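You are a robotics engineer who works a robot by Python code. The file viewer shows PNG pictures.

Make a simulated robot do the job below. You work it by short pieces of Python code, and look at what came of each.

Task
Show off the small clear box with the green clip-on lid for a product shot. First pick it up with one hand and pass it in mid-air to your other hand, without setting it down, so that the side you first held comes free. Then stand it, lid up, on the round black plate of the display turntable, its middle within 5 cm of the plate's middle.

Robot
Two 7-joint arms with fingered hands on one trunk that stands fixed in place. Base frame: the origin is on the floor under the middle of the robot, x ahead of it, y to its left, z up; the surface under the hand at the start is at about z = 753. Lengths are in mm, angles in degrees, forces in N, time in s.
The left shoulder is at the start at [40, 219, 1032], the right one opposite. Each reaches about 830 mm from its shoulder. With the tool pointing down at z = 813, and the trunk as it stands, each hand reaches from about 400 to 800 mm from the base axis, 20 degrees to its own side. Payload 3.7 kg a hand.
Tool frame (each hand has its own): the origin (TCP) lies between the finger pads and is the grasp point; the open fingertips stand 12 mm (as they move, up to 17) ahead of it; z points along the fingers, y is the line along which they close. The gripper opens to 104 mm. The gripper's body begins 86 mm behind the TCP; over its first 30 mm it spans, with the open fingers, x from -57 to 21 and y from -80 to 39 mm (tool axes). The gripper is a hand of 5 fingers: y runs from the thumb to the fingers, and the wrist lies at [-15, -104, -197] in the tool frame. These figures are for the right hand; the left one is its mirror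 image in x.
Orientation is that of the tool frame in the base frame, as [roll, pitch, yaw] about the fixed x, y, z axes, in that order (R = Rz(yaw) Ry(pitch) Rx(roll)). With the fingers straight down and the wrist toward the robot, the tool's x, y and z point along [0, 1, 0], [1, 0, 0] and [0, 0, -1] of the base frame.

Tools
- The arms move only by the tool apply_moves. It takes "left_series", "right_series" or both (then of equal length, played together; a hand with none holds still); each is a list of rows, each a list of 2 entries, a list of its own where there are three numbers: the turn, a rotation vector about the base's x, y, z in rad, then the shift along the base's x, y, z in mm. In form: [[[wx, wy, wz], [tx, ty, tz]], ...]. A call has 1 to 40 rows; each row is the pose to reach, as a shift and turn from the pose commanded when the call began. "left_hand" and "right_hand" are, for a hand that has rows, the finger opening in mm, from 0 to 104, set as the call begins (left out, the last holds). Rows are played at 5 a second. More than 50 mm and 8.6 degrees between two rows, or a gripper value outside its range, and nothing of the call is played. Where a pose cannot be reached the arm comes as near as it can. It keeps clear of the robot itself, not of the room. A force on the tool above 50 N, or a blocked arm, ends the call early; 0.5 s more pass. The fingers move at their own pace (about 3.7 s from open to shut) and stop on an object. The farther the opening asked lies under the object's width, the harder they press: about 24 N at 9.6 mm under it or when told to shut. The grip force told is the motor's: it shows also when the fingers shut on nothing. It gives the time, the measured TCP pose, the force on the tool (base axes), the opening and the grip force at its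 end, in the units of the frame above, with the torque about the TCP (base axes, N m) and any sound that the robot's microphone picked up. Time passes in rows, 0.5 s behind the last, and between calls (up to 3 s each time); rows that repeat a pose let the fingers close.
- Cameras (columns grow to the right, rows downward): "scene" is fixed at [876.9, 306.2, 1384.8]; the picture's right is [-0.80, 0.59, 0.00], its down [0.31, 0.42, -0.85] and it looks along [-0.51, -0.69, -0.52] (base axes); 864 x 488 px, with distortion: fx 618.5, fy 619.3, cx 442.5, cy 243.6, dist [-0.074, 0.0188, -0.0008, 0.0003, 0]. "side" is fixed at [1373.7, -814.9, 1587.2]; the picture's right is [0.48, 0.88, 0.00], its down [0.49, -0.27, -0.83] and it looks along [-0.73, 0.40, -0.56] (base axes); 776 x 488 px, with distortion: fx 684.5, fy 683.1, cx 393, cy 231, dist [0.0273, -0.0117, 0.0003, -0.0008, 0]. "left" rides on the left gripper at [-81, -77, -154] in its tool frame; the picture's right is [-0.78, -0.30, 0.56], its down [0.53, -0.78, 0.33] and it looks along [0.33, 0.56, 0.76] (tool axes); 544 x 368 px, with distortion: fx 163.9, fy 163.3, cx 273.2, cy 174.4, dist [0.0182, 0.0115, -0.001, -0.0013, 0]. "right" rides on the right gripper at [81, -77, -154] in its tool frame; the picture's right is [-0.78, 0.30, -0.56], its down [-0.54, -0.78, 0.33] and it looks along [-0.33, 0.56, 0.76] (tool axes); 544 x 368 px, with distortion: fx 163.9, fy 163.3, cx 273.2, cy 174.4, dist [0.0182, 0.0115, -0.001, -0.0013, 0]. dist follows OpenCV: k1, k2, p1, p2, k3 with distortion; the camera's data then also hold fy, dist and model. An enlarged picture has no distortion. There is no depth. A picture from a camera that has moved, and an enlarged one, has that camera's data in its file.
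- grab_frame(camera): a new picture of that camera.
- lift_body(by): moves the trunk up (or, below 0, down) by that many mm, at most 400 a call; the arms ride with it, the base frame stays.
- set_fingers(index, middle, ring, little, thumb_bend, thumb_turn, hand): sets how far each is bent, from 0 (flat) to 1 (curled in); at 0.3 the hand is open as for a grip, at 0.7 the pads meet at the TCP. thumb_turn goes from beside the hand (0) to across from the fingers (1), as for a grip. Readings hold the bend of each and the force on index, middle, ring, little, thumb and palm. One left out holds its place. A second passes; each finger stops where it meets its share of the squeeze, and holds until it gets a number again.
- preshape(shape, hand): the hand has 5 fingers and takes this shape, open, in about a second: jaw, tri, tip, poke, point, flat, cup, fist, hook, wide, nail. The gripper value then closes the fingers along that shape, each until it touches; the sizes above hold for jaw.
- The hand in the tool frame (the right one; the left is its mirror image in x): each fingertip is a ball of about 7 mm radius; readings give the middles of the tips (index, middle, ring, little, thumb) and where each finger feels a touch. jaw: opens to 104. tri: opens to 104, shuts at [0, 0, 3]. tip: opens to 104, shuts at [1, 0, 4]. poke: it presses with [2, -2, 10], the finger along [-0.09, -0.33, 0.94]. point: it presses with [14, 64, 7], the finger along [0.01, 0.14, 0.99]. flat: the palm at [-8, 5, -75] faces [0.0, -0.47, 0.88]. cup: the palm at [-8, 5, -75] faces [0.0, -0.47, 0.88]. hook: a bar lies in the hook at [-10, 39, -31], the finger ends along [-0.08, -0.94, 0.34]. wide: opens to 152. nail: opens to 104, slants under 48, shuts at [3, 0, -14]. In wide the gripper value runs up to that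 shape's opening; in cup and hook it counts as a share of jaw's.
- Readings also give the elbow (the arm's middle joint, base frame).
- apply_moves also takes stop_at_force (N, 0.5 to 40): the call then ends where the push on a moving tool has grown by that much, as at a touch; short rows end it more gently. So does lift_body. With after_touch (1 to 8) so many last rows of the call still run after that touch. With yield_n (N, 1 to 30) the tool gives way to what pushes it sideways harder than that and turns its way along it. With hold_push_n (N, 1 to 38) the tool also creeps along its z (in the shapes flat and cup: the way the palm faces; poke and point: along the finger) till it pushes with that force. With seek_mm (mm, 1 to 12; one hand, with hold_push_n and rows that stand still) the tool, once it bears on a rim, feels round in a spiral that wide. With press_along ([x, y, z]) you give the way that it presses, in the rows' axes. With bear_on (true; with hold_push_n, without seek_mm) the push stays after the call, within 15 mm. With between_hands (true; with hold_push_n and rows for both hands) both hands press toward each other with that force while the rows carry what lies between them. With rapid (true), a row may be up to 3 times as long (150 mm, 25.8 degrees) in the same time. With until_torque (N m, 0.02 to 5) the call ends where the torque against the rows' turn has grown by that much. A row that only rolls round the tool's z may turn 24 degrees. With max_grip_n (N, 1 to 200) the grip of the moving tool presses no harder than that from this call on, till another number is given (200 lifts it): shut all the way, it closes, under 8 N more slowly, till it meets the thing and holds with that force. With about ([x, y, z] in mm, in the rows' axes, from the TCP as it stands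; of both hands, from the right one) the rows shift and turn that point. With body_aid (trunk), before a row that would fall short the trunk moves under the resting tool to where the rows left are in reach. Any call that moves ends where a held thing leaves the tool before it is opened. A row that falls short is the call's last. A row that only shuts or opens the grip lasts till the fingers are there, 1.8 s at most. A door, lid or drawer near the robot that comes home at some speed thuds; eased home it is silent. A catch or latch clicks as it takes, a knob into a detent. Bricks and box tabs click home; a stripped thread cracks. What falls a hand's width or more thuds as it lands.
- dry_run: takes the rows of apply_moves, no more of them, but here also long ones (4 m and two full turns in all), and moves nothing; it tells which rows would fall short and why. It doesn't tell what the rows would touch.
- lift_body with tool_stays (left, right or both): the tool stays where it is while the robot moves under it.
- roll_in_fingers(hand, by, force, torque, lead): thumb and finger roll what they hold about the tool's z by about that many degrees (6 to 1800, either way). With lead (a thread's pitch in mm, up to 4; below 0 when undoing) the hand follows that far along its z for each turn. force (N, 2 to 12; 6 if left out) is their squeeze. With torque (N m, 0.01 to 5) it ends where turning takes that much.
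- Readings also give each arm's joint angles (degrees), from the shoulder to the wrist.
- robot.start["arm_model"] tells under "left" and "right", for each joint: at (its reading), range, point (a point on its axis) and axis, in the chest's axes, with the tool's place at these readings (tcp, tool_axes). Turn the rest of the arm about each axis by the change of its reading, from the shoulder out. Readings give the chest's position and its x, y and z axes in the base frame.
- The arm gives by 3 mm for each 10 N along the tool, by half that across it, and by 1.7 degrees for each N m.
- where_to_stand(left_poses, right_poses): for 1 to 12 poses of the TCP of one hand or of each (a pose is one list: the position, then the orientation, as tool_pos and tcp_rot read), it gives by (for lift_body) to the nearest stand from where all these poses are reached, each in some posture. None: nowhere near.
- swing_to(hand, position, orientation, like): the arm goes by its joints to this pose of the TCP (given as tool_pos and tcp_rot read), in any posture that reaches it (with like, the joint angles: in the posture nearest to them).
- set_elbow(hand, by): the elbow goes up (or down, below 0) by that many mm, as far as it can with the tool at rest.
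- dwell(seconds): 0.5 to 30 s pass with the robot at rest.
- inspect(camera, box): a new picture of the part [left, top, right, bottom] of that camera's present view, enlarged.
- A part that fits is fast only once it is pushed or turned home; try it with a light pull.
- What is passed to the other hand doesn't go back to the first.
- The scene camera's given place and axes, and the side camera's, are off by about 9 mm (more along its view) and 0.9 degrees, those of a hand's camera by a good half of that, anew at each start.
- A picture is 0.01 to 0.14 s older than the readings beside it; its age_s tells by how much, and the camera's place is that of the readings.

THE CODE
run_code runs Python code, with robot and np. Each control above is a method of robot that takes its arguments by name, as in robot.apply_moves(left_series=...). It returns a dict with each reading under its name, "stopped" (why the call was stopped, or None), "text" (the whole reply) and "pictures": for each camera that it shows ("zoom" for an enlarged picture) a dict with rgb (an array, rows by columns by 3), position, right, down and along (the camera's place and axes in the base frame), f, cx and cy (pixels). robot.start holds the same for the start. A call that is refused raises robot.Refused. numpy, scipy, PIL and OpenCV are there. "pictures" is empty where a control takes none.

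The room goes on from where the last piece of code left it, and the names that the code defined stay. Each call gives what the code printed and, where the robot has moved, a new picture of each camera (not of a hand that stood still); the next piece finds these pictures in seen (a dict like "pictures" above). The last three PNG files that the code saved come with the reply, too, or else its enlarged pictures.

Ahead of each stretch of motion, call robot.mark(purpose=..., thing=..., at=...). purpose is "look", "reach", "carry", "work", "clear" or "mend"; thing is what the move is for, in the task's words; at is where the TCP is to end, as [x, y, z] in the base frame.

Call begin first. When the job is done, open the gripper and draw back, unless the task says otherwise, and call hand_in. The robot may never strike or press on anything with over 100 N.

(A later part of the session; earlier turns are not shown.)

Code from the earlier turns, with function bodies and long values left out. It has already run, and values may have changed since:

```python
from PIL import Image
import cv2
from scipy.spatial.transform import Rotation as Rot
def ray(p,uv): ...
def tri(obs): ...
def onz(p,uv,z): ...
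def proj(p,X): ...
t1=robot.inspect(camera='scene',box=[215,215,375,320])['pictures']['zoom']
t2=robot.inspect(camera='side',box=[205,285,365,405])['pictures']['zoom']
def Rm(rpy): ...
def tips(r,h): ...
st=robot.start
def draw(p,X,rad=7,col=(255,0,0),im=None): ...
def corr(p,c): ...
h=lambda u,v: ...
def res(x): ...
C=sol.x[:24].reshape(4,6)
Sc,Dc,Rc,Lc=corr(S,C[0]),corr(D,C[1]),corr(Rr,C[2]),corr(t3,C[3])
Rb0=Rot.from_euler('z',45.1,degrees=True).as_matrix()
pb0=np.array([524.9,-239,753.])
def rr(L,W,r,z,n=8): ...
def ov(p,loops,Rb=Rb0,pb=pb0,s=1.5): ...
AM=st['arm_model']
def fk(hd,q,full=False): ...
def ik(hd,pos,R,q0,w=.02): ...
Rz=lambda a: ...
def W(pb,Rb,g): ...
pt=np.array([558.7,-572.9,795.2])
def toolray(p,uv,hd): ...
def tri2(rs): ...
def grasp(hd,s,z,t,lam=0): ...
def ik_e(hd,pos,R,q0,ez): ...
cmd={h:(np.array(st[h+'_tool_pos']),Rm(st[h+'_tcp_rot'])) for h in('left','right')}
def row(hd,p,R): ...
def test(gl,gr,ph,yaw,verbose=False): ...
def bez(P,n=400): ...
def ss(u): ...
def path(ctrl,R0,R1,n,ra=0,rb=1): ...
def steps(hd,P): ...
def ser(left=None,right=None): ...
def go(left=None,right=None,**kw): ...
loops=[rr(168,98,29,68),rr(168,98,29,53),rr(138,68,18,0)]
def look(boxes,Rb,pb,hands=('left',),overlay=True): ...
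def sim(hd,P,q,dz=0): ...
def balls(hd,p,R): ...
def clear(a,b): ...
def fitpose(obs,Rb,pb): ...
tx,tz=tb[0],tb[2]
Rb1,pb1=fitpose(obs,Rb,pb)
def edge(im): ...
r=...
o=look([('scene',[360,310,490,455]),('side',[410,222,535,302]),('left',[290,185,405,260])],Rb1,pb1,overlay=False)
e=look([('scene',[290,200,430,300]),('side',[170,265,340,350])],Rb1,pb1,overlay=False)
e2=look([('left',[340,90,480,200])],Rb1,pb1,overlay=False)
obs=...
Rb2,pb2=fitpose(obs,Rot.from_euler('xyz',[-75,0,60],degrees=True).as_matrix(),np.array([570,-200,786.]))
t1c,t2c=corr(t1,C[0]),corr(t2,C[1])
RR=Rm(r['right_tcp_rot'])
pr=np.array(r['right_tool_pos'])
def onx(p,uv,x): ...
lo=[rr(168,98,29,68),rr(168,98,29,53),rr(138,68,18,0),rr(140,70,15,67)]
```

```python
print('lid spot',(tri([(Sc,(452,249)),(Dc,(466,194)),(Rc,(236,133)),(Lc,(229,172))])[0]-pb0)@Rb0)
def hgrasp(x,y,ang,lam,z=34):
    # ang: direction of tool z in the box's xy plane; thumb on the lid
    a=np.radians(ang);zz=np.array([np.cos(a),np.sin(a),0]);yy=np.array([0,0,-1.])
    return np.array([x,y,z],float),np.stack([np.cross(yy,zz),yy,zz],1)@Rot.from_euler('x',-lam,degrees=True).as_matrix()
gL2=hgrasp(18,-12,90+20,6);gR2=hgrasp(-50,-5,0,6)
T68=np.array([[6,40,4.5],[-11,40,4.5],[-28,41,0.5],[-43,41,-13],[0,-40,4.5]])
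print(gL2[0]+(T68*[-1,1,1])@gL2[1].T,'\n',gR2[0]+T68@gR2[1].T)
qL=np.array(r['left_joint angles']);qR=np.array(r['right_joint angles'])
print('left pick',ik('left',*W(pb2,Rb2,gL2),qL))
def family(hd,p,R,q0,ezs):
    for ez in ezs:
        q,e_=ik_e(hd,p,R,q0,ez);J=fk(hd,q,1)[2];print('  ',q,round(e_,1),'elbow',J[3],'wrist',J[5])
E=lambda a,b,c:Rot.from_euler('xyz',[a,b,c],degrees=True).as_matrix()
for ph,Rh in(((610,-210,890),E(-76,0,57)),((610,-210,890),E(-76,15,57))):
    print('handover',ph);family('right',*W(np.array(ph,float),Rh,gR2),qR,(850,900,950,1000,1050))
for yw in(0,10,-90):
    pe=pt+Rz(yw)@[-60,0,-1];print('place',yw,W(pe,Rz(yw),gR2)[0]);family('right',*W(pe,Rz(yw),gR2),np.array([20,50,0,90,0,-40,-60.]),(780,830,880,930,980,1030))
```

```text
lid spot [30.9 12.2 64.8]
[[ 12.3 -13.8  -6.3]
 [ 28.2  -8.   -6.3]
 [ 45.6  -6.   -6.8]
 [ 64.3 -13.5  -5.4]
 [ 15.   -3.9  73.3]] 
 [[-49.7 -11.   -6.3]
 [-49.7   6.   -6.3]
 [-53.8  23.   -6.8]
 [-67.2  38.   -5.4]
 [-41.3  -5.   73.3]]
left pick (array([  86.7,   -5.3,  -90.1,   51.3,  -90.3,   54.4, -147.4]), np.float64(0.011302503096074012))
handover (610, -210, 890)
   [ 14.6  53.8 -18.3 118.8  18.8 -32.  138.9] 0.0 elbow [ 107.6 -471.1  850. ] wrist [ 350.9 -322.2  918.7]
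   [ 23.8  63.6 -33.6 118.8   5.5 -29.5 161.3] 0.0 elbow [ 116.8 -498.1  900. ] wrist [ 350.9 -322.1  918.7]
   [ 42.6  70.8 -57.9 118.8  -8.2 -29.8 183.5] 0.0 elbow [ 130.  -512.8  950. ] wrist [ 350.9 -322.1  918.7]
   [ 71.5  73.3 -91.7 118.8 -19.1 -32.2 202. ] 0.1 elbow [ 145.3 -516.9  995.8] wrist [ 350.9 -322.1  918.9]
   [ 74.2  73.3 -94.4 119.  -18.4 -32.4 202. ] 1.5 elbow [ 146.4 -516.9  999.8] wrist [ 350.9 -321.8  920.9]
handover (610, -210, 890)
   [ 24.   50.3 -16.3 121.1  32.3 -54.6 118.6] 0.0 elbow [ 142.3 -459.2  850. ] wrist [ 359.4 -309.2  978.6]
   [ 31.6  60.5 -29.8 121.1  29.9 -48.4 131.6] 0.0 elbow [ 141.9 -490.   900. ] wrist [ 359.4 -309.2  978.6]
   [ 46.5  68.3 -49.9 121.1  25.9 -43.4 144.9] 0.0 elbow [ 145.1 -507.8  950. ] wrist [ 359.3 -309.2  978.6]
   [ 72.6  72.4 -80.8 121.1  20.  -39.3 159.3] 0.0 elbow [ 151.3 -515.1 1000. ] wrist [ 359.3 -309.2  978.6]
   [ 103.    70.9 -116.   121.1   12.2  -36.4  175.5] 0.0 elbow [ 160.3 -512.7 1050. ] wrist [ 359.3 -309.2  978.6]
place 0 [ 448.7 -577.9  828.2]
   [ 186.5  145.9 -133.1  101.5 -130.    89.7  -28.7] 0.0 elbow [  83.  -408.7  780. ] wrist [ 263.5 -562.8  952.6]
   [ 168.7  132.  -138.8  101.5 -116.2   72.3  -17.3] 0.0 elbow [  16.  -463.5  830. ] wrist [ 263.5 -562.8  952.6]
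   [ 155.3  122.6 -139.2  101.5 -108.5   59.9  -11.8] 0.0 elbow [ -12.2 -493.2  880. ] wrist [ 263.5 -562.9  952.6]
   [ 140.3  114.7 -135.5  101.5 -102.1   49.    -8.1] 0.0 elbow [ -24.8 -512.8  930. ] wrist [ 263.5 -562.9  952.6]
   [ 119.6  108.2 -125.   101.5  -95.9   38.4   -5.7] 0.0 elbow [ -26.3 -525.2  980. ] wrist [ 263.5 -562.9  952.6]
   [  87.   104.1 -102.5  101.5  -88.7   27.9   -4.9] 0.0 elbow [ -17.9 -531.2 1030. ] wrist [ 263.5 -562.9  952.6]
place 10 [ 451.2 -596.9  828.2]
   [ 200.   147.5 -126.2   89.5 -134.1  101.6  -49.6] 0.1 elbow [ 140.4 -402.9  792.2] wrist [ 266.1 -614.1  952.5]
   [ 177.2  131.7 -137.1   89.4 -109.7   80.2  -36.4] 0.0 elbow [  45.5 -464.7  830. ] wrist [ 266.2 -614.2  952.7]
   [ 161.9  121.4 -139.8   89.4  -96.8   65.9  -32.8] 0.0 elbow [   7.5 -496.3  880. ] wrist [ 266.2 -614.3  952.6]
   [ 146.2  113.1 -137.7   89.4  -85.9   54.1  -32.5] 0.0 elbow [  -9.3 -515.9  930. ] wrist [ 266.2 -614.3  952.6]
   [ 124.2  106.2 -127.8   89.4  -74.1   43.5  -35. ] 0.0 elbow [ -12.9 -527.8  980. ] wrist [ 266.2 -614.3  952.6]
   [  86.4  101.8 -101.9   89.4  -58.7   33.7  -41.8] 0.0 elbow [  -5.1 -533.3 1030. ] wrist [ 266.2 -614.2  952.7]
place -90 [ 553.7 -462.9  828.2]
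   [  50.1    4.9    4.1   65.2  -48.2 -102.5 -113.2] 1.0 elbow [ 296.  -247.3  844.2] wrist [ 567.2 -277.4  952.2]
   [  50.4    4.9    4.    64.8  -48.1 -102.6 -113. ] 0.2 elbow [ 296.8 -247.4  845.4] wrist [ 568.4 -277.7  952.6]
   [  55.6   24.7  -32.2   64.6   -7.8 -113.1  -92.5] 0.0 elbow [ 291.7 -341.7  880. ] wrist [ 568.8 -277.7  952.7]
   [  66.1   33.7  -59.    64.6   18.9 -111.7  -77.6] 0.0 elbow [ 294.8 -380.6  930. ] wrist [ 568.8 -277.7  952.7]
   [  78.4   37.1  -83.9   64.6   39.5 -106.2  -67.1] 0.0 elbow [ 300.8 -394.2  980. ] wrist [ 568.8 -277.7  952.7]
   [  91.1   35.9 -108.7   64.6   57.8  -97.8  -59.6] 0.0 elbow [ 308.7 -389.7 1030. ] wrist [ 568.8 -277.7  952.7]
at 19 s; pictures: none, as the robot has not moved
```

```python
gL2=hgrasp(13,-11,90+12,6,33);gR2=hgrasp(-48,-5,0,6,33)
def margin(hd,q):
    rg=np.array(AM[hd]['range']);return np.minimum(q-rg[:,0],rg[:,1]-q).min()
qLp=ik('left',*W(pb2,Rb2,gL2),qL)[0];print(qLp)
outs=[]
for ph in((580,-200,870),(560,-160,870),(540,-120,870),(530,-200,870)):
  for roll in(-76,-60,-45):
    for pitch in(15,28):
      for yw in(55,70):
        Rh=E(roll,pitch,yw);p_=np.array(ph,float)
        ql,el=ik('left',*W(p_,Rh,gL2),qLp);qr,er=ik_e('right',*W(p_,Rh,gR2),np.array([46,68,-50,121,26,-43,130.]),950)
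        if el<1 and er<1 and min(margin('left',ql),margin('right',qr))>10: print(ph,roll,pitch,yw,ql.round(),qr.round(),round(margin('left',ql)),round(margin('right',qr)))
for yw in(8,14,20):
    pe=pt+Rz(yw)@[-62,0,-1];print('place',yw,W(pe,Rz(yw),gR2)[0]);family('right',*W(pe,Rz(yw),gR2),np.array([-30,65,40,90,95,-50,147.]),(830,880,930,980))
```

```text
[  89.2   -8.7  -93.4   50.4  -93.7   56.5 -146.4]
(580, -200, 870) -76 15 55 [  90.   -6.  -80.   43.  -81.   62. -160.] [ 44.  70. -54. 128.  15. -48. 156.] 12 16
(580, -200, 870) -76 15 70 [  93.   -1.  -88.   59.  -91.   56. -130.] [ 35.  72. -41. 117.  47. -26. 120.] 22 27
(580, -200, 870) -76 28 70 [  86.    4.  -83.   61.  -86.   49. -133.] [ 45.  68. -42. 119.  52. -46. 110.] 27 25
(560, -160, 870) -76 15 70 [  93.    8.  -88.   73.  -93.   56. -124.] [ 40.  71. -49. 124.  32. -32. 136.] 31 20
(560, -160, 870) -76 28 55 [  83.    7.  -75.   57.  -75.   60. -159.] [ 58.  60. -60. 133.  26. -72. 144.] 13 11
(560, -160, 870) -76 28 70 [  86.   13.  -84.   74.  -88.   48. -128.] [ 50.  66. -49. 125.  43. -51. 121.] 36 19
(560, -160, 870) -60 15 70 [  93.   -4.  -83.   44.  -78.   74. -144.] [ 47.  68. -46. 123.  53. -46. 132.] 19 21
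(560, -160, 870) -60 28 70 [  87.    1.  -77.   47.  -73.   69. -148.] [ 57.  61. -48. 122.  55. -67. 126.] 24 22
(540, -120, 870) -76 15 70 [  93.   17.  -88.   84.  -95.   56. -121.] [ 48.  68. -59. 130.  21. -39. 147.] 40 14
(540, -120, 870) -76 28 70 [  86.   22.  -84.   85.  -89.   48. -126.] [ 55.  63. -56. 131.  36. -57. 130.] 45 13
(540, -120, 870) -60 15 70 [  94.    7.  -85.   61.  -78.   72. -138.] [ 52.  65. -54. 129.  44. -51. 143.] 30 15
(540, -120, 870) -60 28 70 [  87.   12.  -79.   62.  -72.   68. -143.] [ 61.  57. -53. 127.  50. -72. 135.] 29 17
(530, -200, 870) -76 15 70 [  94.    4.  -89.   75.  -97.   56. -116.] [  9.  75. -17. 127.  42. -27. 123.] 27 17
(530, -200, 870) -76 28 70 [  87.   10.  -85.   78.  -94.   47. -118.] [ 27.  73. -26. 129.  50. -47. 113.] 33 15
(530, -200, 870) -60 15 70 [  94.   -7.  -84.   48.  -79.   72. -137.] [ 23.  74. -22. 126.  61. -44. 123.] 16 18
(530, -200, 870) -60 28 70 [  87.   -1.  -79.   53.  -75.   66. -140.] [ 43.  68. -33. 126.  60. -65. 121.] 22 18
place 8 [ 450.5 -593.2  827.2]
   [ -5.2  48.3  42.6  92.   69.7 -78.  147.3] 0.0 elbow [  37.3 -464.7  830. ] wrist [ 265.  -604.2  951.7]
   [-20.   58.3  40.6  92.   81.3 -64.1 151.1] 0.0 elbow [   2.  -495.6  880. ] wrist [ 265.  -604.2  951.7]
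   [-35.6  66.5  43.1  92.   91.4 -52.5 152. ] 0.0 elbow [ -13.8 -515.1  930. ] wrist [ 265.  -604.2  951.7]
   [-57.2  73.2  53.1  92.  102.2 -41.8 150.2] 0.0 elbow [ -16.8 -527.2  980. ] wrist [ 265.  -604.2  951.7]
place 14 [ 453.2 -604.4  827.2]
   [  2.7  48.   43.2  83.7  70.1 -85.  136. ] 0.0 elbow [  64.9 -463.6  830. ] wrist [ 269.9 -634.7  951.7]
   [-13.5  59.2  38.6  83.7  86.  -69.5 139.4] 0.0 elbow [  20.5 -497.6  880. ] wrist [ 269.9 -634.7  951.7]
   [-29.3  67.9  39.4  83.7  98.9 -57.5 138.8] 0.0 elbow [   1.7 -517.5  930. ] wrist [ 269.9 -634.7  951.7]
   [-51.6  75.3  48.5  83.7 112.6 -47.  135.1] 0.0 elbow [  -2.6 -529.5  980. ] wrist [ 269.9 -634.7  951.7]
place 20 [ 457.  -615.2  827.2]
   [ 16.3  45.1  46.2  74.1  61.7 -96.4 123.1] 0.0 elbow [ 114.2 -453.5  830. ] wrist [ 277.9 -664.6  951.7]
   [ -3.8  59.6  35.2  74.1  87.4 -76.7 128.5] 0.0 elbow [  47.  -498.2  880. ] wrist [ 277.9 -664.6  951.7]
   [-19.   69.4  32.4  74.1 103.8 -64.1 127.2] 0.0 elbow [  23.7 -519.6  930. ] wrist [ 277.9 -664.6  951.7]
   [-40.3  78.   38.3  74.1 120.2 -53.8 122.4] 0.0 elbow [  17.8 -531.6  980. ] wrist [ 277.9 -664.6  951.7]
at 19 s; pictures: none, as the robot has not moved
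```

```python
pb2[2]=788.5
pL,RL=W(pb2,Rb2,gL2);offL=np.array([-2.2,0.4,1.8])
ph=np.array([562,-165,875.]);Rh=E(-60,24,72)
hl,HL=W(ph,Rh,gL2);hr,HR=W(ph,Rh,gR2);pre=hr-85*HR[:,2]
n=15
p0,R0=cmd['left'];PL=path([p0,p0+[0,-45,-50],pL-offL-110*RL[:,2],pL-offL],R0,RL,n,0,.7)
p0,R0=cmd['right'];PR=path([p0,p0+[-15,-45,0],pre],R0,HR,10);PR+=[PR[-1]]*(n-10)
print(pL,pre,steps('left',PL),steps('right',PR),[round(clear(a,b)) for a,b in zip(PL,PR)],clear((hl,HL),(hr,HR)))
print(sim('right',PR,qR)[-1])
T104=np.array([[6,59,3],[-11,59,4],[-28,60,0],[-43,57,-19],[0,-60,2]])
for a,b in PL[-6:]: print(((a+offL+(T104*[-1,1,1])@b.T-pb2)@Rb2)[[0,2,4]].ravel())
d=robot.dry_run(**ser(PL,PR))['text'];print(d)
```

```text
[ 554.4 -176.3  807.1] [ 495.6 -259.9  952. ] (np.float64(29.629946141347514), np.float64(2.6719848420646635)) (np.float64(10.542494070025969), np.float64(6.763222039211497)) [170, 169, 164, 158, 146, 135, 124, 112, 104, 87, 64, 45, 31, 24, 21] 30.820601970985237
(array([ 35.1,  71.4, -17.4, 121. ,  73.2, -62.9, 109.2]), np.float64(3.658400053191183e-13), array([ 117.6, -517.6,  955. ]), array([ 340. , -366.2, 1072.4]))
[ 27.3 -87.3  -7.5  61.2 -83.2  -8.2  30.7 -74.7 110.9]
[ 20.2 -64.7 -15.6  54.1 -60.7 -16.2  23.7 -52.3 102.9]
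[ 14.8 -45.  -20.9  48.7 -40.9 -21.6  18.3 -32.5  97.5]
[ 10.9 -29.3 -24.1  44.8 -25.3 -24.8  14.4 -16.9  94.4]
[  8.6 -19.  -25.6  42.5 -15.  -26.2  12.1  -6.6  92.9]
[  7.8 -15.4 -26.   41.7 -11.3 -26.7  11.3  -2.9  92.5]
every row is in reach
left fingertips at the last pose, as now bent (base frame): [[612.0, -218.0, 800.0], [620.0, -203.0, 794.0], [629.0, -189.0, 795.0], [639.0, -172.0, 811.0], [500.0, -141.0, 818.0]]
right fingertips at the last pose, as now bent (base frame): [[535.0, -281.0, 937.0], [525.0, -284.0, 924.0], [514.0, -291.0, 912.0], [501.0, -306.0, 906.0], [462.0, -231.0, 971.0]]
at 19 s; pictures: scene, side
```

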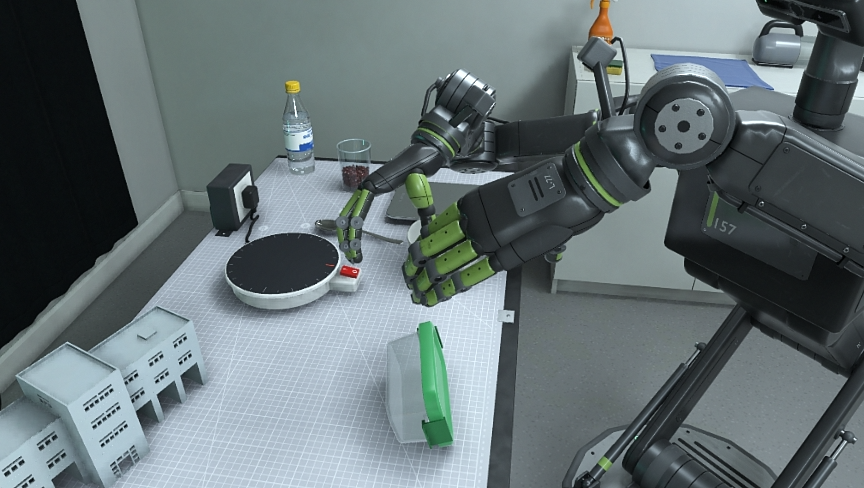

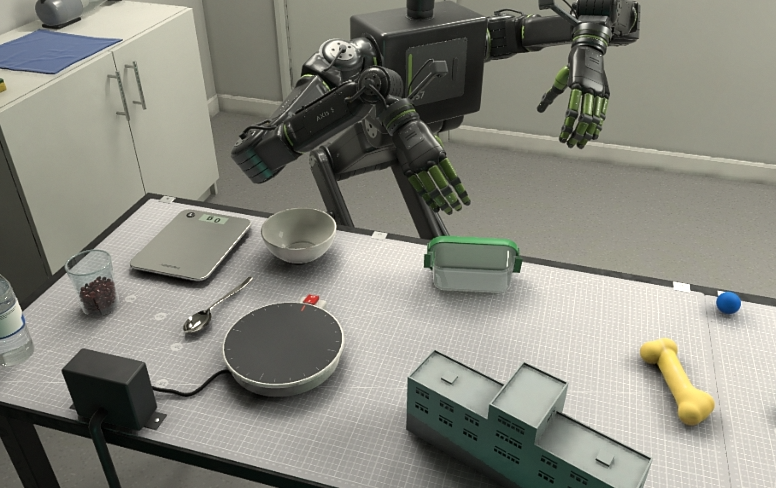

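```python
e3=look([('right',[235,185,345,280])],Rb1,pb1,overlay=False)
Image.fromarray(cv2.resize(e3['right']['rgb'],None,fx=2,fy=2,interpolation=cv2.INTER_CUBIC)).save('a.png')
def crop(im,box,s): return cv2.resize(im[box[1]:box[3],box[0]:box[2]],None,fx=s,fy=s,interpolation=cv2.INTER_CUBIC)
def ovj(p,Ptool,pos,R,rads,s=2,box=None):
    im=cv2.resize(p['rgb'],None,fx=s,fy=s,interpolation=cv2.INTER_CUBIC)
    for x,rad in zip(np.array(Ptool)@R.T+pos,rads):
        uv=(proj(p,x)[0]+.5)*s-.5;cv2.circle(im,(int(uv[0]),int(uv[1])),int(s*rad*p['f']/((x-p['position'])@p['along'])),(255,0,0),1,cv2.LINE_AA)
    return im if box is None else im[box[1]*s:box[3]*s,box[0]*s:box[2]*s]
Image.fromarray(ovj(e3['right'],[[0,-45.5,4.8],[3,-44.5,-15.5],[9,-42.1,-53.5]],pr,RR,[8,9,11])).save('a.png')
p_=corr(st['pictures']['right'],C[2])
Image.fromarray(ovj(p_,[[0,-59.2,.9],[3,-52,-21],[9,-37,-54]],np.array(st['right_tool_pos']),Rm(st['right_tcp_rot']),[8,9,11],s=8,box=[225,185,355,285])).save('b.png')
```

```text
at 19 s; pictures: a.png, b.png
```

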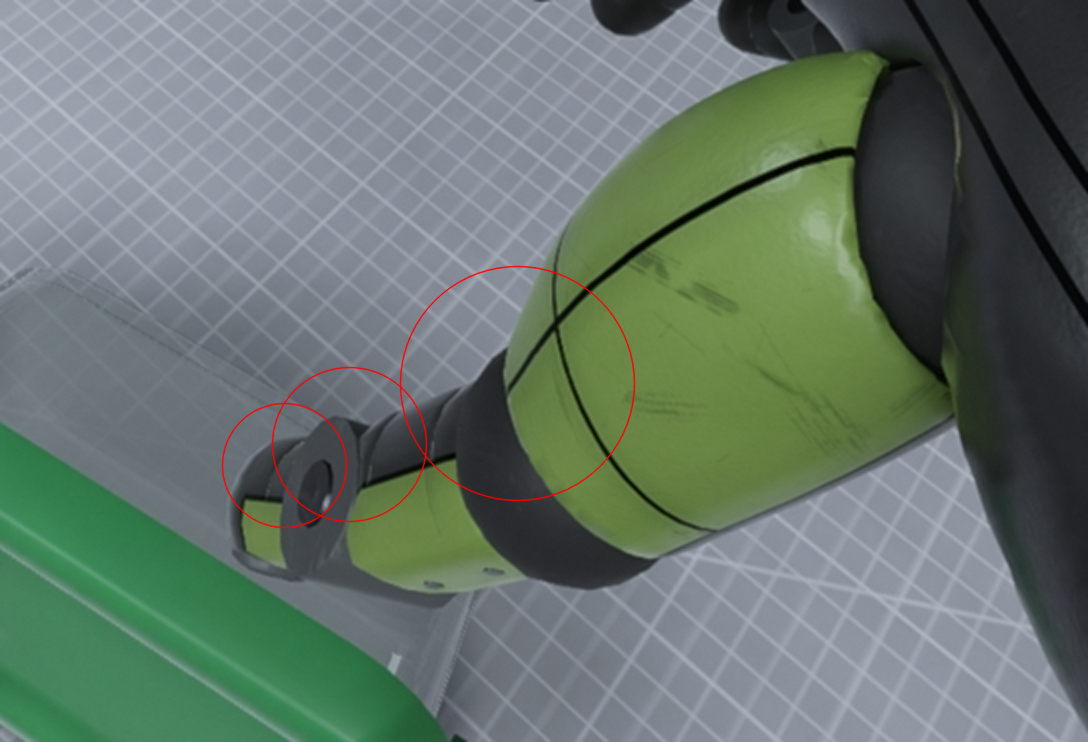

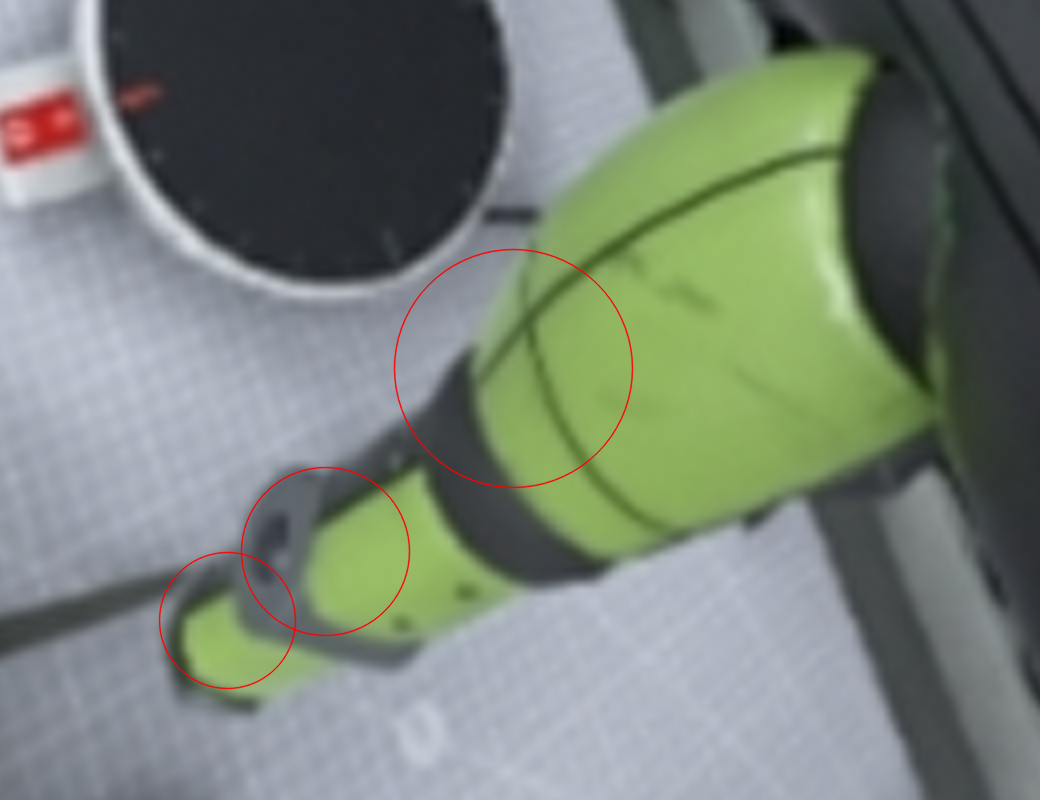

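```python
for n_,a,b in(('tip',(428,652),(290,510)),('ip',(497,603),(365,510)),('mcp',(650,490),(560,470))):
    X_,e_=tri([(e2['left'],h(*a)),(e3['right'],h(*b))]);print(n_,RR.T@(X_-pr),np.round(e_,1))
gL2=hgrasp(13,-12,90+12,6,36.5);gR2=hgrasp(-48,-5,0,6,37)
pL,RL=W(pb2,Rb2,gL2)
hl,HL=W(ph,Rh,gL2);hr,HR=W(ph,Rh,gR2);pre=hr-105*HR[:,2]
n=15
p0,R0=cmd['left'];PL=path([p0,p0+[0,-45,-50],pL-offL-110*RL[:,2],pL-offL],R0,RL,n,0,.7)
p0,R0=cmd['right'];PR=path([p0,p0+[-20,-40,0],pre],R0,HR,12);PR+=[PR[-1]]*(n-12)
print(steps('left',PL),steps('right',PR),[round(clear(a,b)) for a,b in zip(PL,PR)])
d=robot.dry_run(**ser(PL,PR))['text'];print(d)
if d.startswith('every row'):
    robot.mark(purpose='mend',thing='small clear box with the green clip-on lid',at=[float(v) for v in pL])
    robot.preshape(shape='jaw',hand='left');robot.preshape(shape='jaw',hand='right')
    r=go(PL,PR,left_hand=104,right_hand=104,max_grip_n=200)
    print((tips(r,'left')-pb2)@Rb2)
    o=look([('scene',[340,300,510,460]),('side',[410,215,545,305]),('left',[190,120,420,300])],Rb2,pb2)
```

```text
tip [ -3.7 -47.3   6.7] [2.4 2.4]
ip [ -2.9 -46.5 -12.8] [3.1 3.1]
mcp [ -0.7 -43.1 -50.1] [3. 3.]
(np.float64(29.385940487614988), np.float64(2.6719848420646635)) (np.float64(9.462386245695255), np.float64(5.6592902136169805)) [169, 165, 159, 150, 141, 133, 127, 118, 114, 89, 69, 53, 42, 36, 35]
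every row is in reach
left fingertips at the last pose, as now bent (base frame): [[609.0, -216.0, 802.0], [617.0, -202.0, 796.0], [627.0, -187.0, 797.0], [636.0, -170.0, 813.0], [497.0, -139.0, 819.0]]
right fingertips at the last pose, as now bent (base frame): [[524.0, -295.0, 948.0], [514.0, -298.0, 934.0], [504.0, -305.0, 922.0], [490.0, -321.0, 917.0], [452.0, -245.0, 982.0]]
time: 23.9
left_tool_pos: [553.7, -176.1, 806.9]
left_tcp_rot: [-171.7, 11.8, 60.1]
left_ft_force: [0.0, 0.8, 0.0]
left_wrist_torque: [0.02, 0.01, -0.01]
left_gripper_width: 97.1
left_grip_force: 0.1
left_shape: jaw
left_bend: [0.31, 0.3, 0.3, 0.31, 0.33, 0.97]
left_finger forces: [0.0, 0.0, 0.0, 0.1, 0.0, 0.1]
left_fingertips: [[-5.8, 58.5, 3.1], [11.2, 59.7, 4.4], [28.6, 59.0, -0.6], [43.4, 58.1, -19.0], [0.5, -59.8, 1.3]]
left_joint angles: [89.3, -7.9, -93.4, 51.8, -94.1, 56.3, -145.4]
left_elbow: [348.6, 157.5, 1027.5]
right_tool_pos: [485.2, -274.7, 964.9]
right_tcp_rot: [-137.6, -52.0, 17.0]
right_ft_force: [-0.1, 0.0, 1.1]
right_wrist_torque: [-0.01, 0.0, 0.02]
right_gripper_width: 102.4
right_grip_force: 0.1
right_shape: jaw
right_bend: [0.31, 0.31, 0.3, 0.3, 0.3, 0.97]
right_finger forces: [0.0, 0.1, 0.0, 0.0, 0.1, 0.1]
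right_fingertips: [[6.6, 57.4, 2.8], [-11.3, 57.5, 4.4], [-27.5, 59.4, 0.6], [-43.0, 57.1, -19.4], [0.4, -58.1, 2.4]]
right_joint angles: [33.1, 74.9, -13.3, 121.4, 77.6, -63.2, 107.8]
right_elbow: [106.3, -523.8, 967.4]
left joints allow a turn about the tool's z of: [10.0, -40.0]
right joints allow a turn about the tool's z of: [90.0, -360.0]
trunk travel left (down, up): [-268.0, 204.0]
chest position: [1.3, -3.1, 1030.4]
chest axes: [[1.0, 0.0, -0.0016], [0.0, 1.0, 0.0023], [0.0016, -0.0023, 1.0]]
[[  8.  -14.8 -24.9]
 [ 24.4 -10.1 -26.1]
 [ 42.4 -11.3 -24.9]
 [ 60.7 -26.  -22. ]
 [ 11.5  -3.1  93. ]]
at 25 s; pictures: scene, right, left, side, a.png, b.png, c.png
```

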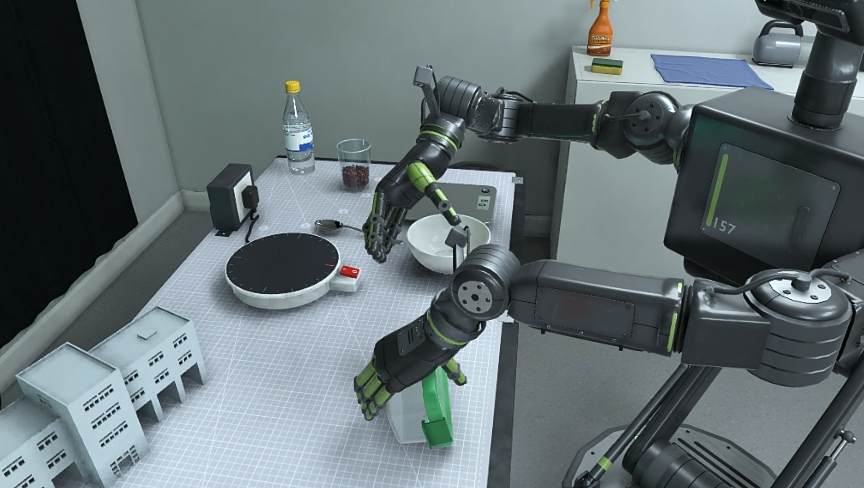

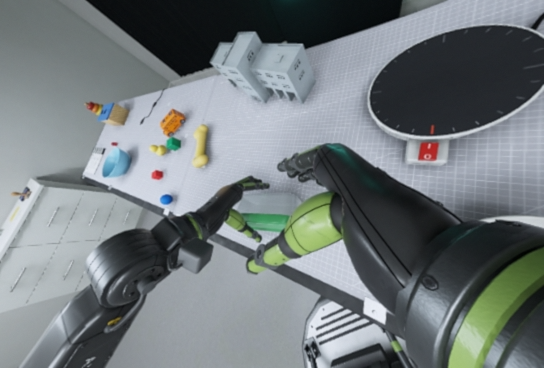

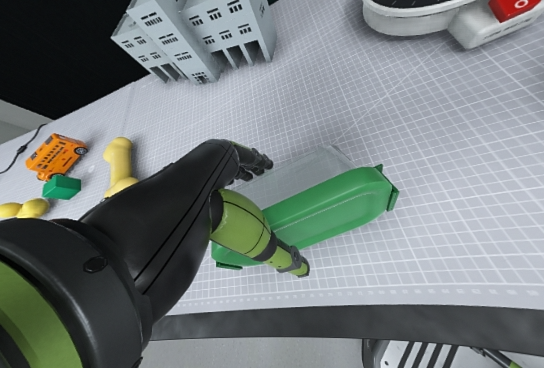

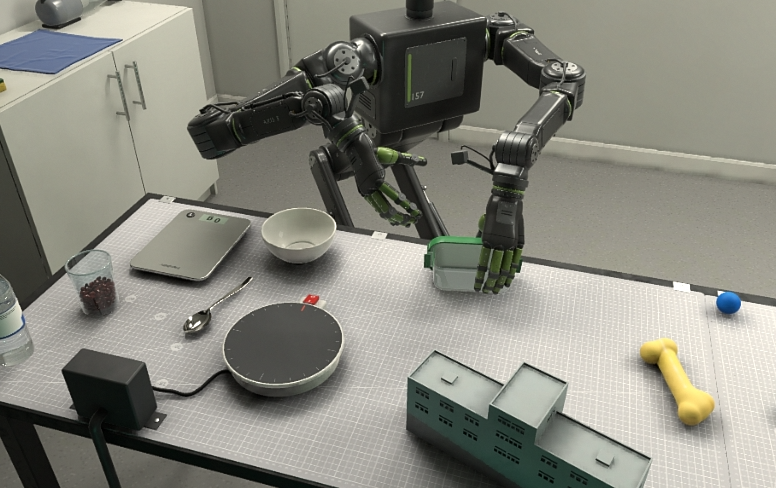

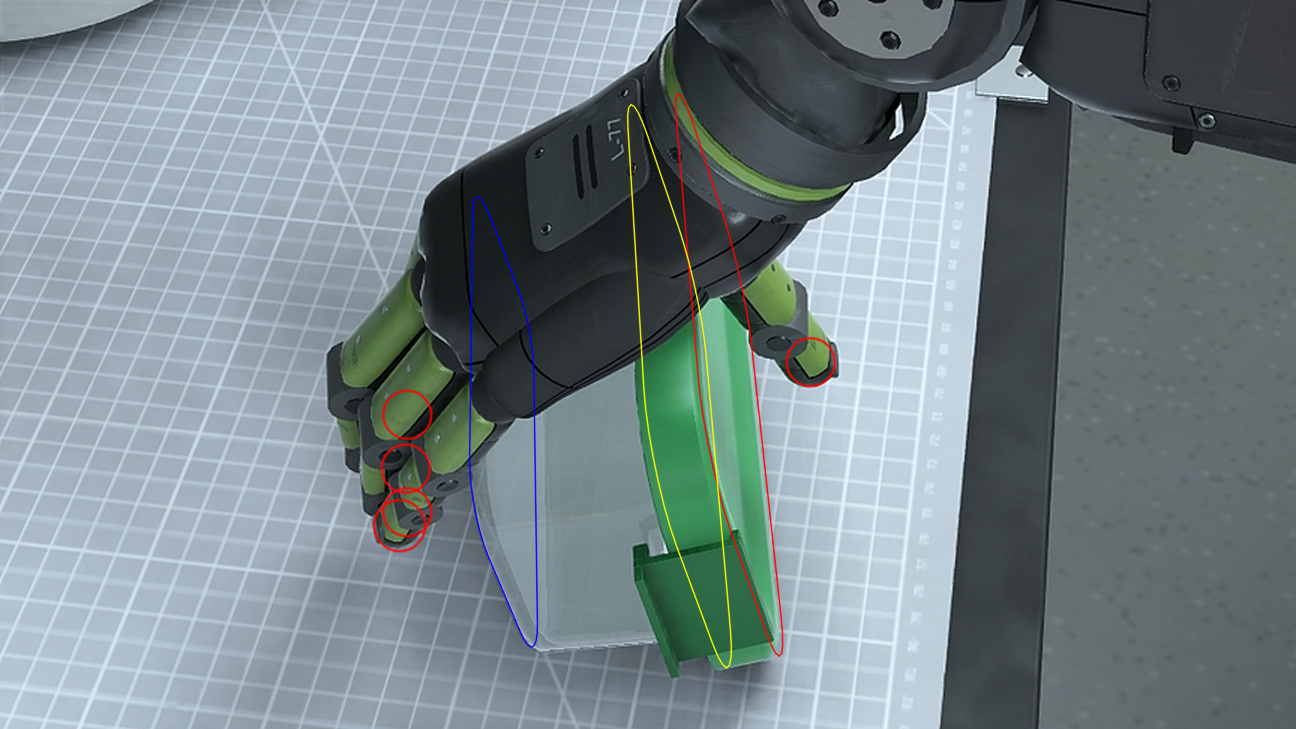

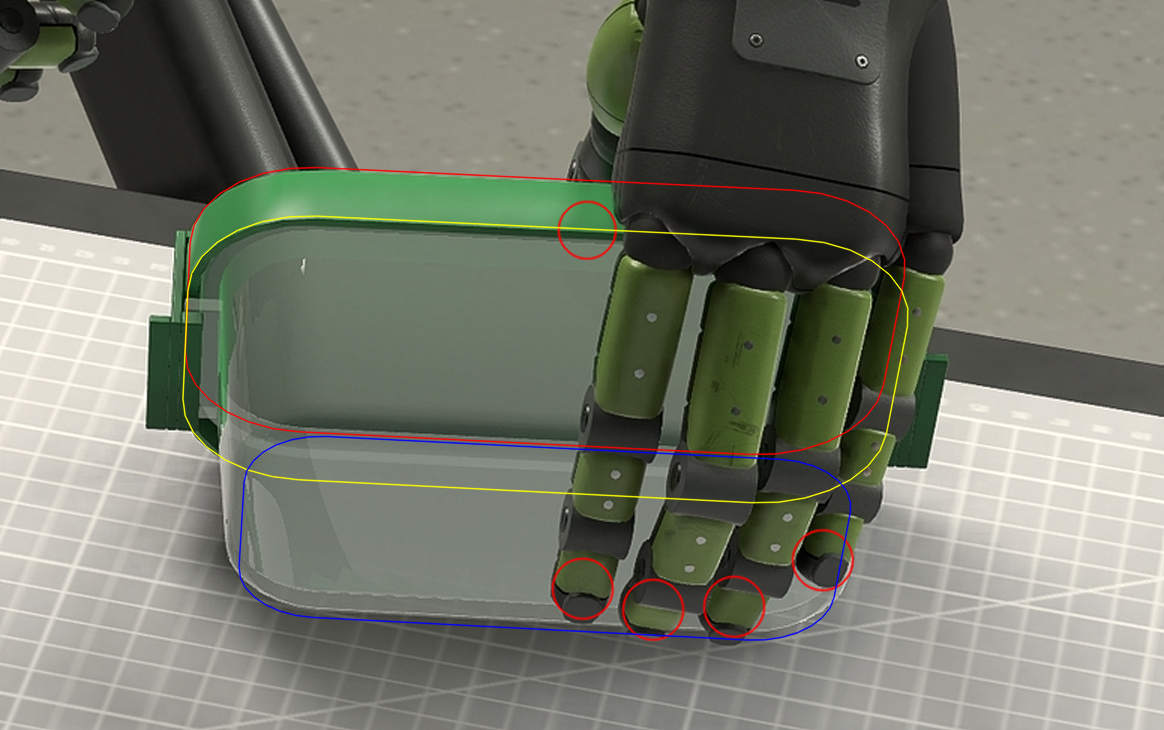

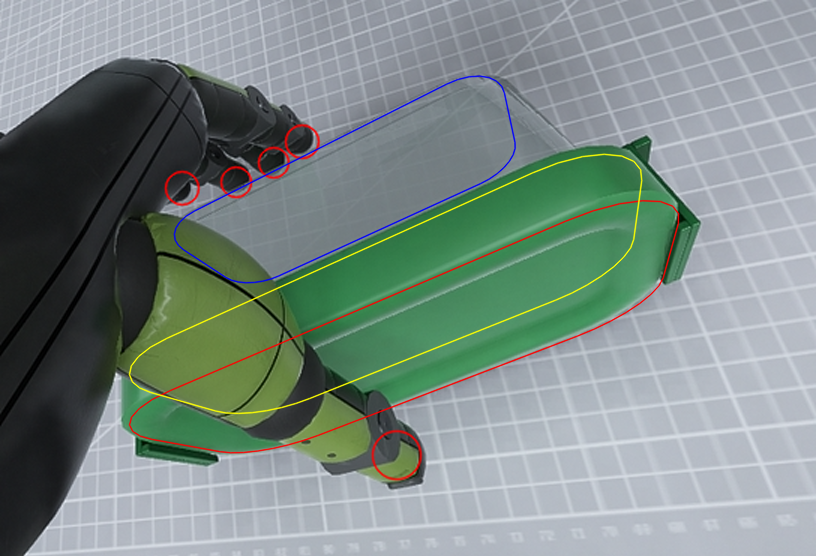

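```python
r=go(left=[cmd['left']],left_hand=45)
print((tips(r,'left')-pb2)@Rb2)
o=look([('scene',[340,300,510,460]),('side',[410,215,545,305]),('left',[190,120,420,300])],Rb2,pb2)
```

```text
time: 32.1
left_tool_pos: [553.7, -175.9, 807.1]
left_tcp_rot: [-171.6, 11.8, 60.2]
left_ft_force: [-0.7, -0.9, 0.9]
left_mean force: [-0.06, -0.25, 0.44]
left_wrist_torque: [0.01, 0.06, 0.03]
left_gripper_width: 53.6
left_grip_force: 21.8
left_shape: jaw
left_bend: [0.47, 0.47, 0.47, 0.48, 0.52, 1.0]
left_finger forces: [11.4, 5.2, 3.1, 2.4, 22.1, 0.1]
left_fingertips: [[-5.7, 37.4, 4.0], [10.6, 36.7, 3.8], [28.2, 37.2, 0.6], [42.9, 38.6, -12.3], [-0.5, -35.3, 3.0]]
left_touch: [[-5.9, 33.2, 3.6], [10.4, 32.0, 3.2], [26.9, 31.4, 0.0], [43.2, 33.9, -19.8], [0.2, -32.2, 3.1]]
left_joint angles: [89.3, -7.9, -93.4, 51.7, -94.0, 56.4, -145.4]
left_elbow: [348.6, 157.5, 1027.5]
right_tool_pos: [485.2, -274.8, 964.9]
right_tcp_rot: [-137.8, -52.0, 17.4]
right_ft_force: [0.2, -0.1, -0.4]
right_mean force: [0.07, 0.03, -0.01]
right_wrist_torque: [-0.02, -0.01, -0.01]
right_gripper_width: 102.4
right_grip_force: 0.0
right_shape: jaw
right_bend: [0.31, 0.31, 0.3, 0.3, 0.3, 0.97]
right_finger forces: [0.0, 0.1, 0.0, 0.0, 0.0, 0.1]
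right_fingertips: [[6.6, 57.4, 2.8], [-11.3, 57.5, 4.4], [-27.5, 59.4, 0.6], [-43.0, 57.1, -19.4], [0.4, -58.1, 2.4]]
right_joint angles: [33.2, 74.8, -13.3, 121.4, 77.5, -63.2, 107.8]
right_elbow: [106.3, -523.8, 967.4]
left joints allow a turn about the tool's z of: [10.0, -40.0]
trunk travel left (down, up): [-268.0, 204.0]
chest position: [1.2, -3.3, 1030.4]
chest axes: [[1.0, 0.0, -0.0014], [0.0, 1.0, 0.0025], [0.0014, -0.0025, 1.0]]
[[  7.6 -11.9  -3.8]
 [ 23.5  -8.6  -3. ]
 [ 41.4  -8.1  -3.1]
 [ 58.5 -17.7  -3.1]
 [ 10.9  -4.4  68.6]]
at 33 s; pictures: scene, left, side, a.png, b.png, c.png
```

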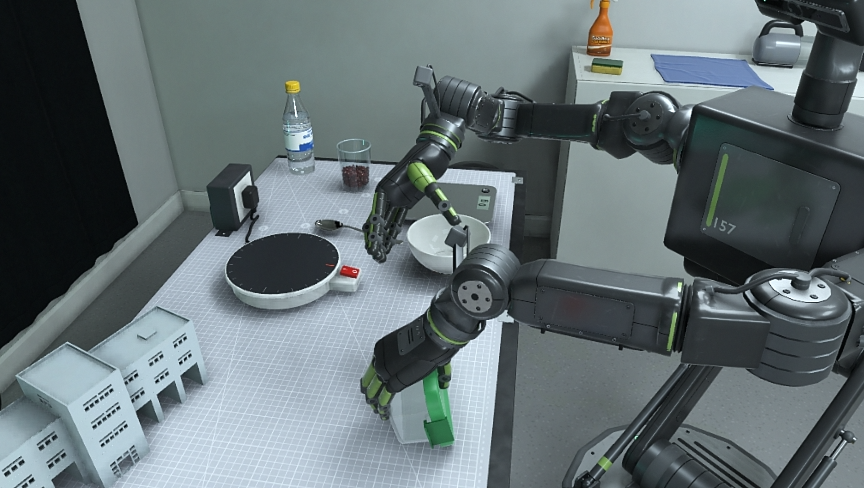

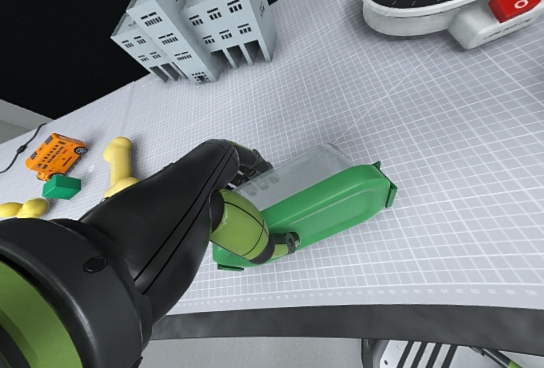

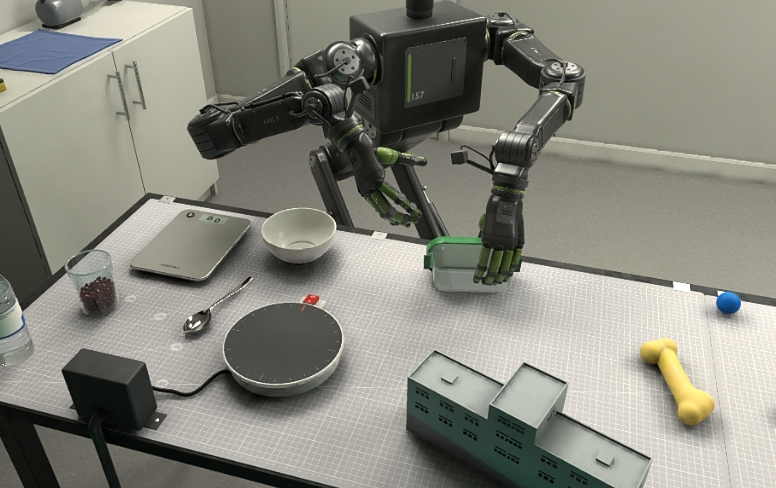

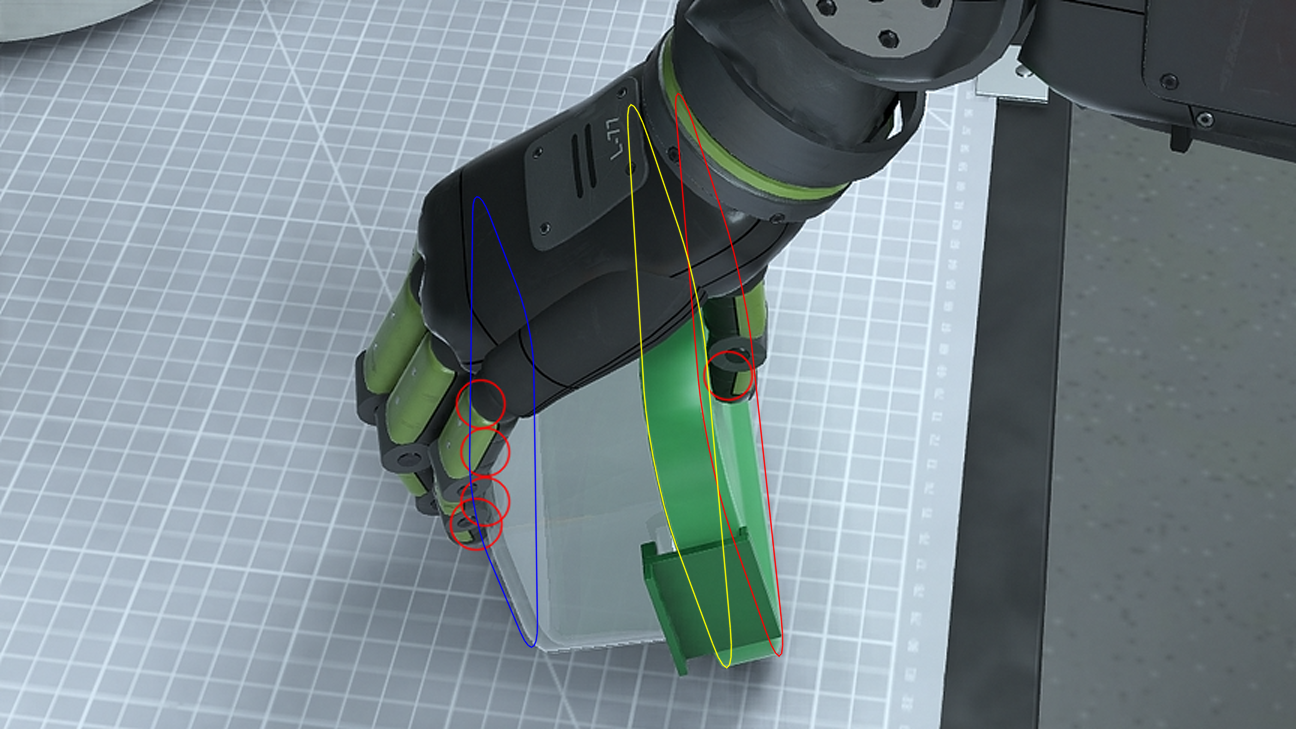

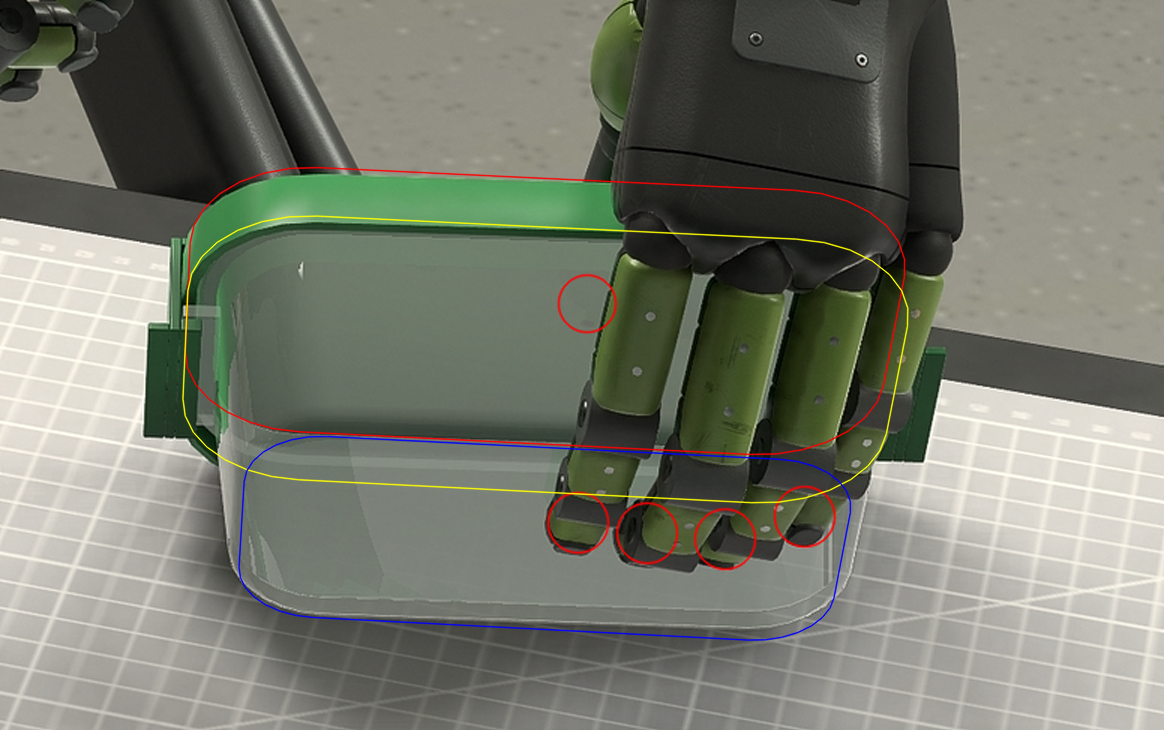

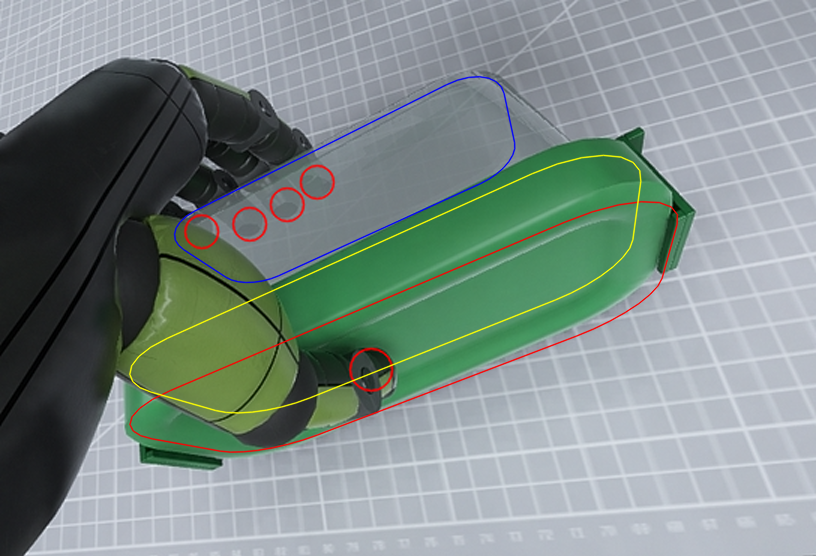

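```python
import time
fs=[]
for i in range(8):
    f=robot.grab_frame(camera='left');fs.append(f['pictures']['left']['rgb']);time.sleep(.05)
fs=[seen['left']['rgb']]+fs
a=[crop(x,[200,170,330,280],3) for x in fs]
Image.fromarray(np.vstack([np.hstack(a[i:i+3]) for i in(0,3,6)])).save('a.png')
print([np.abs(x.astype(float)-fs[0])[190:265,215:305].mean().round(2) for x in fs])
print([np.abs(x.astype(float)-fs[0])[150:215,340:400].mean().round(2) for x in fs])
```

```text
[np.float64(0.0), np.float64(7.17), np.float64(7.9), np.float64(6.24), np.float64(4.33), np.float64(7.48), np.float64(3.82), np.float64(3.99), np.float64(7.28)]
[np.float64(0.0), np.float64(9.41), np.float64(10.13), np.float64(7.95), np.float64(5.69), np.float64(9.77), np.float64(4.79), np.float64(5.17), np.float64(10.29)]
at 36 s; pictures: a.png
```

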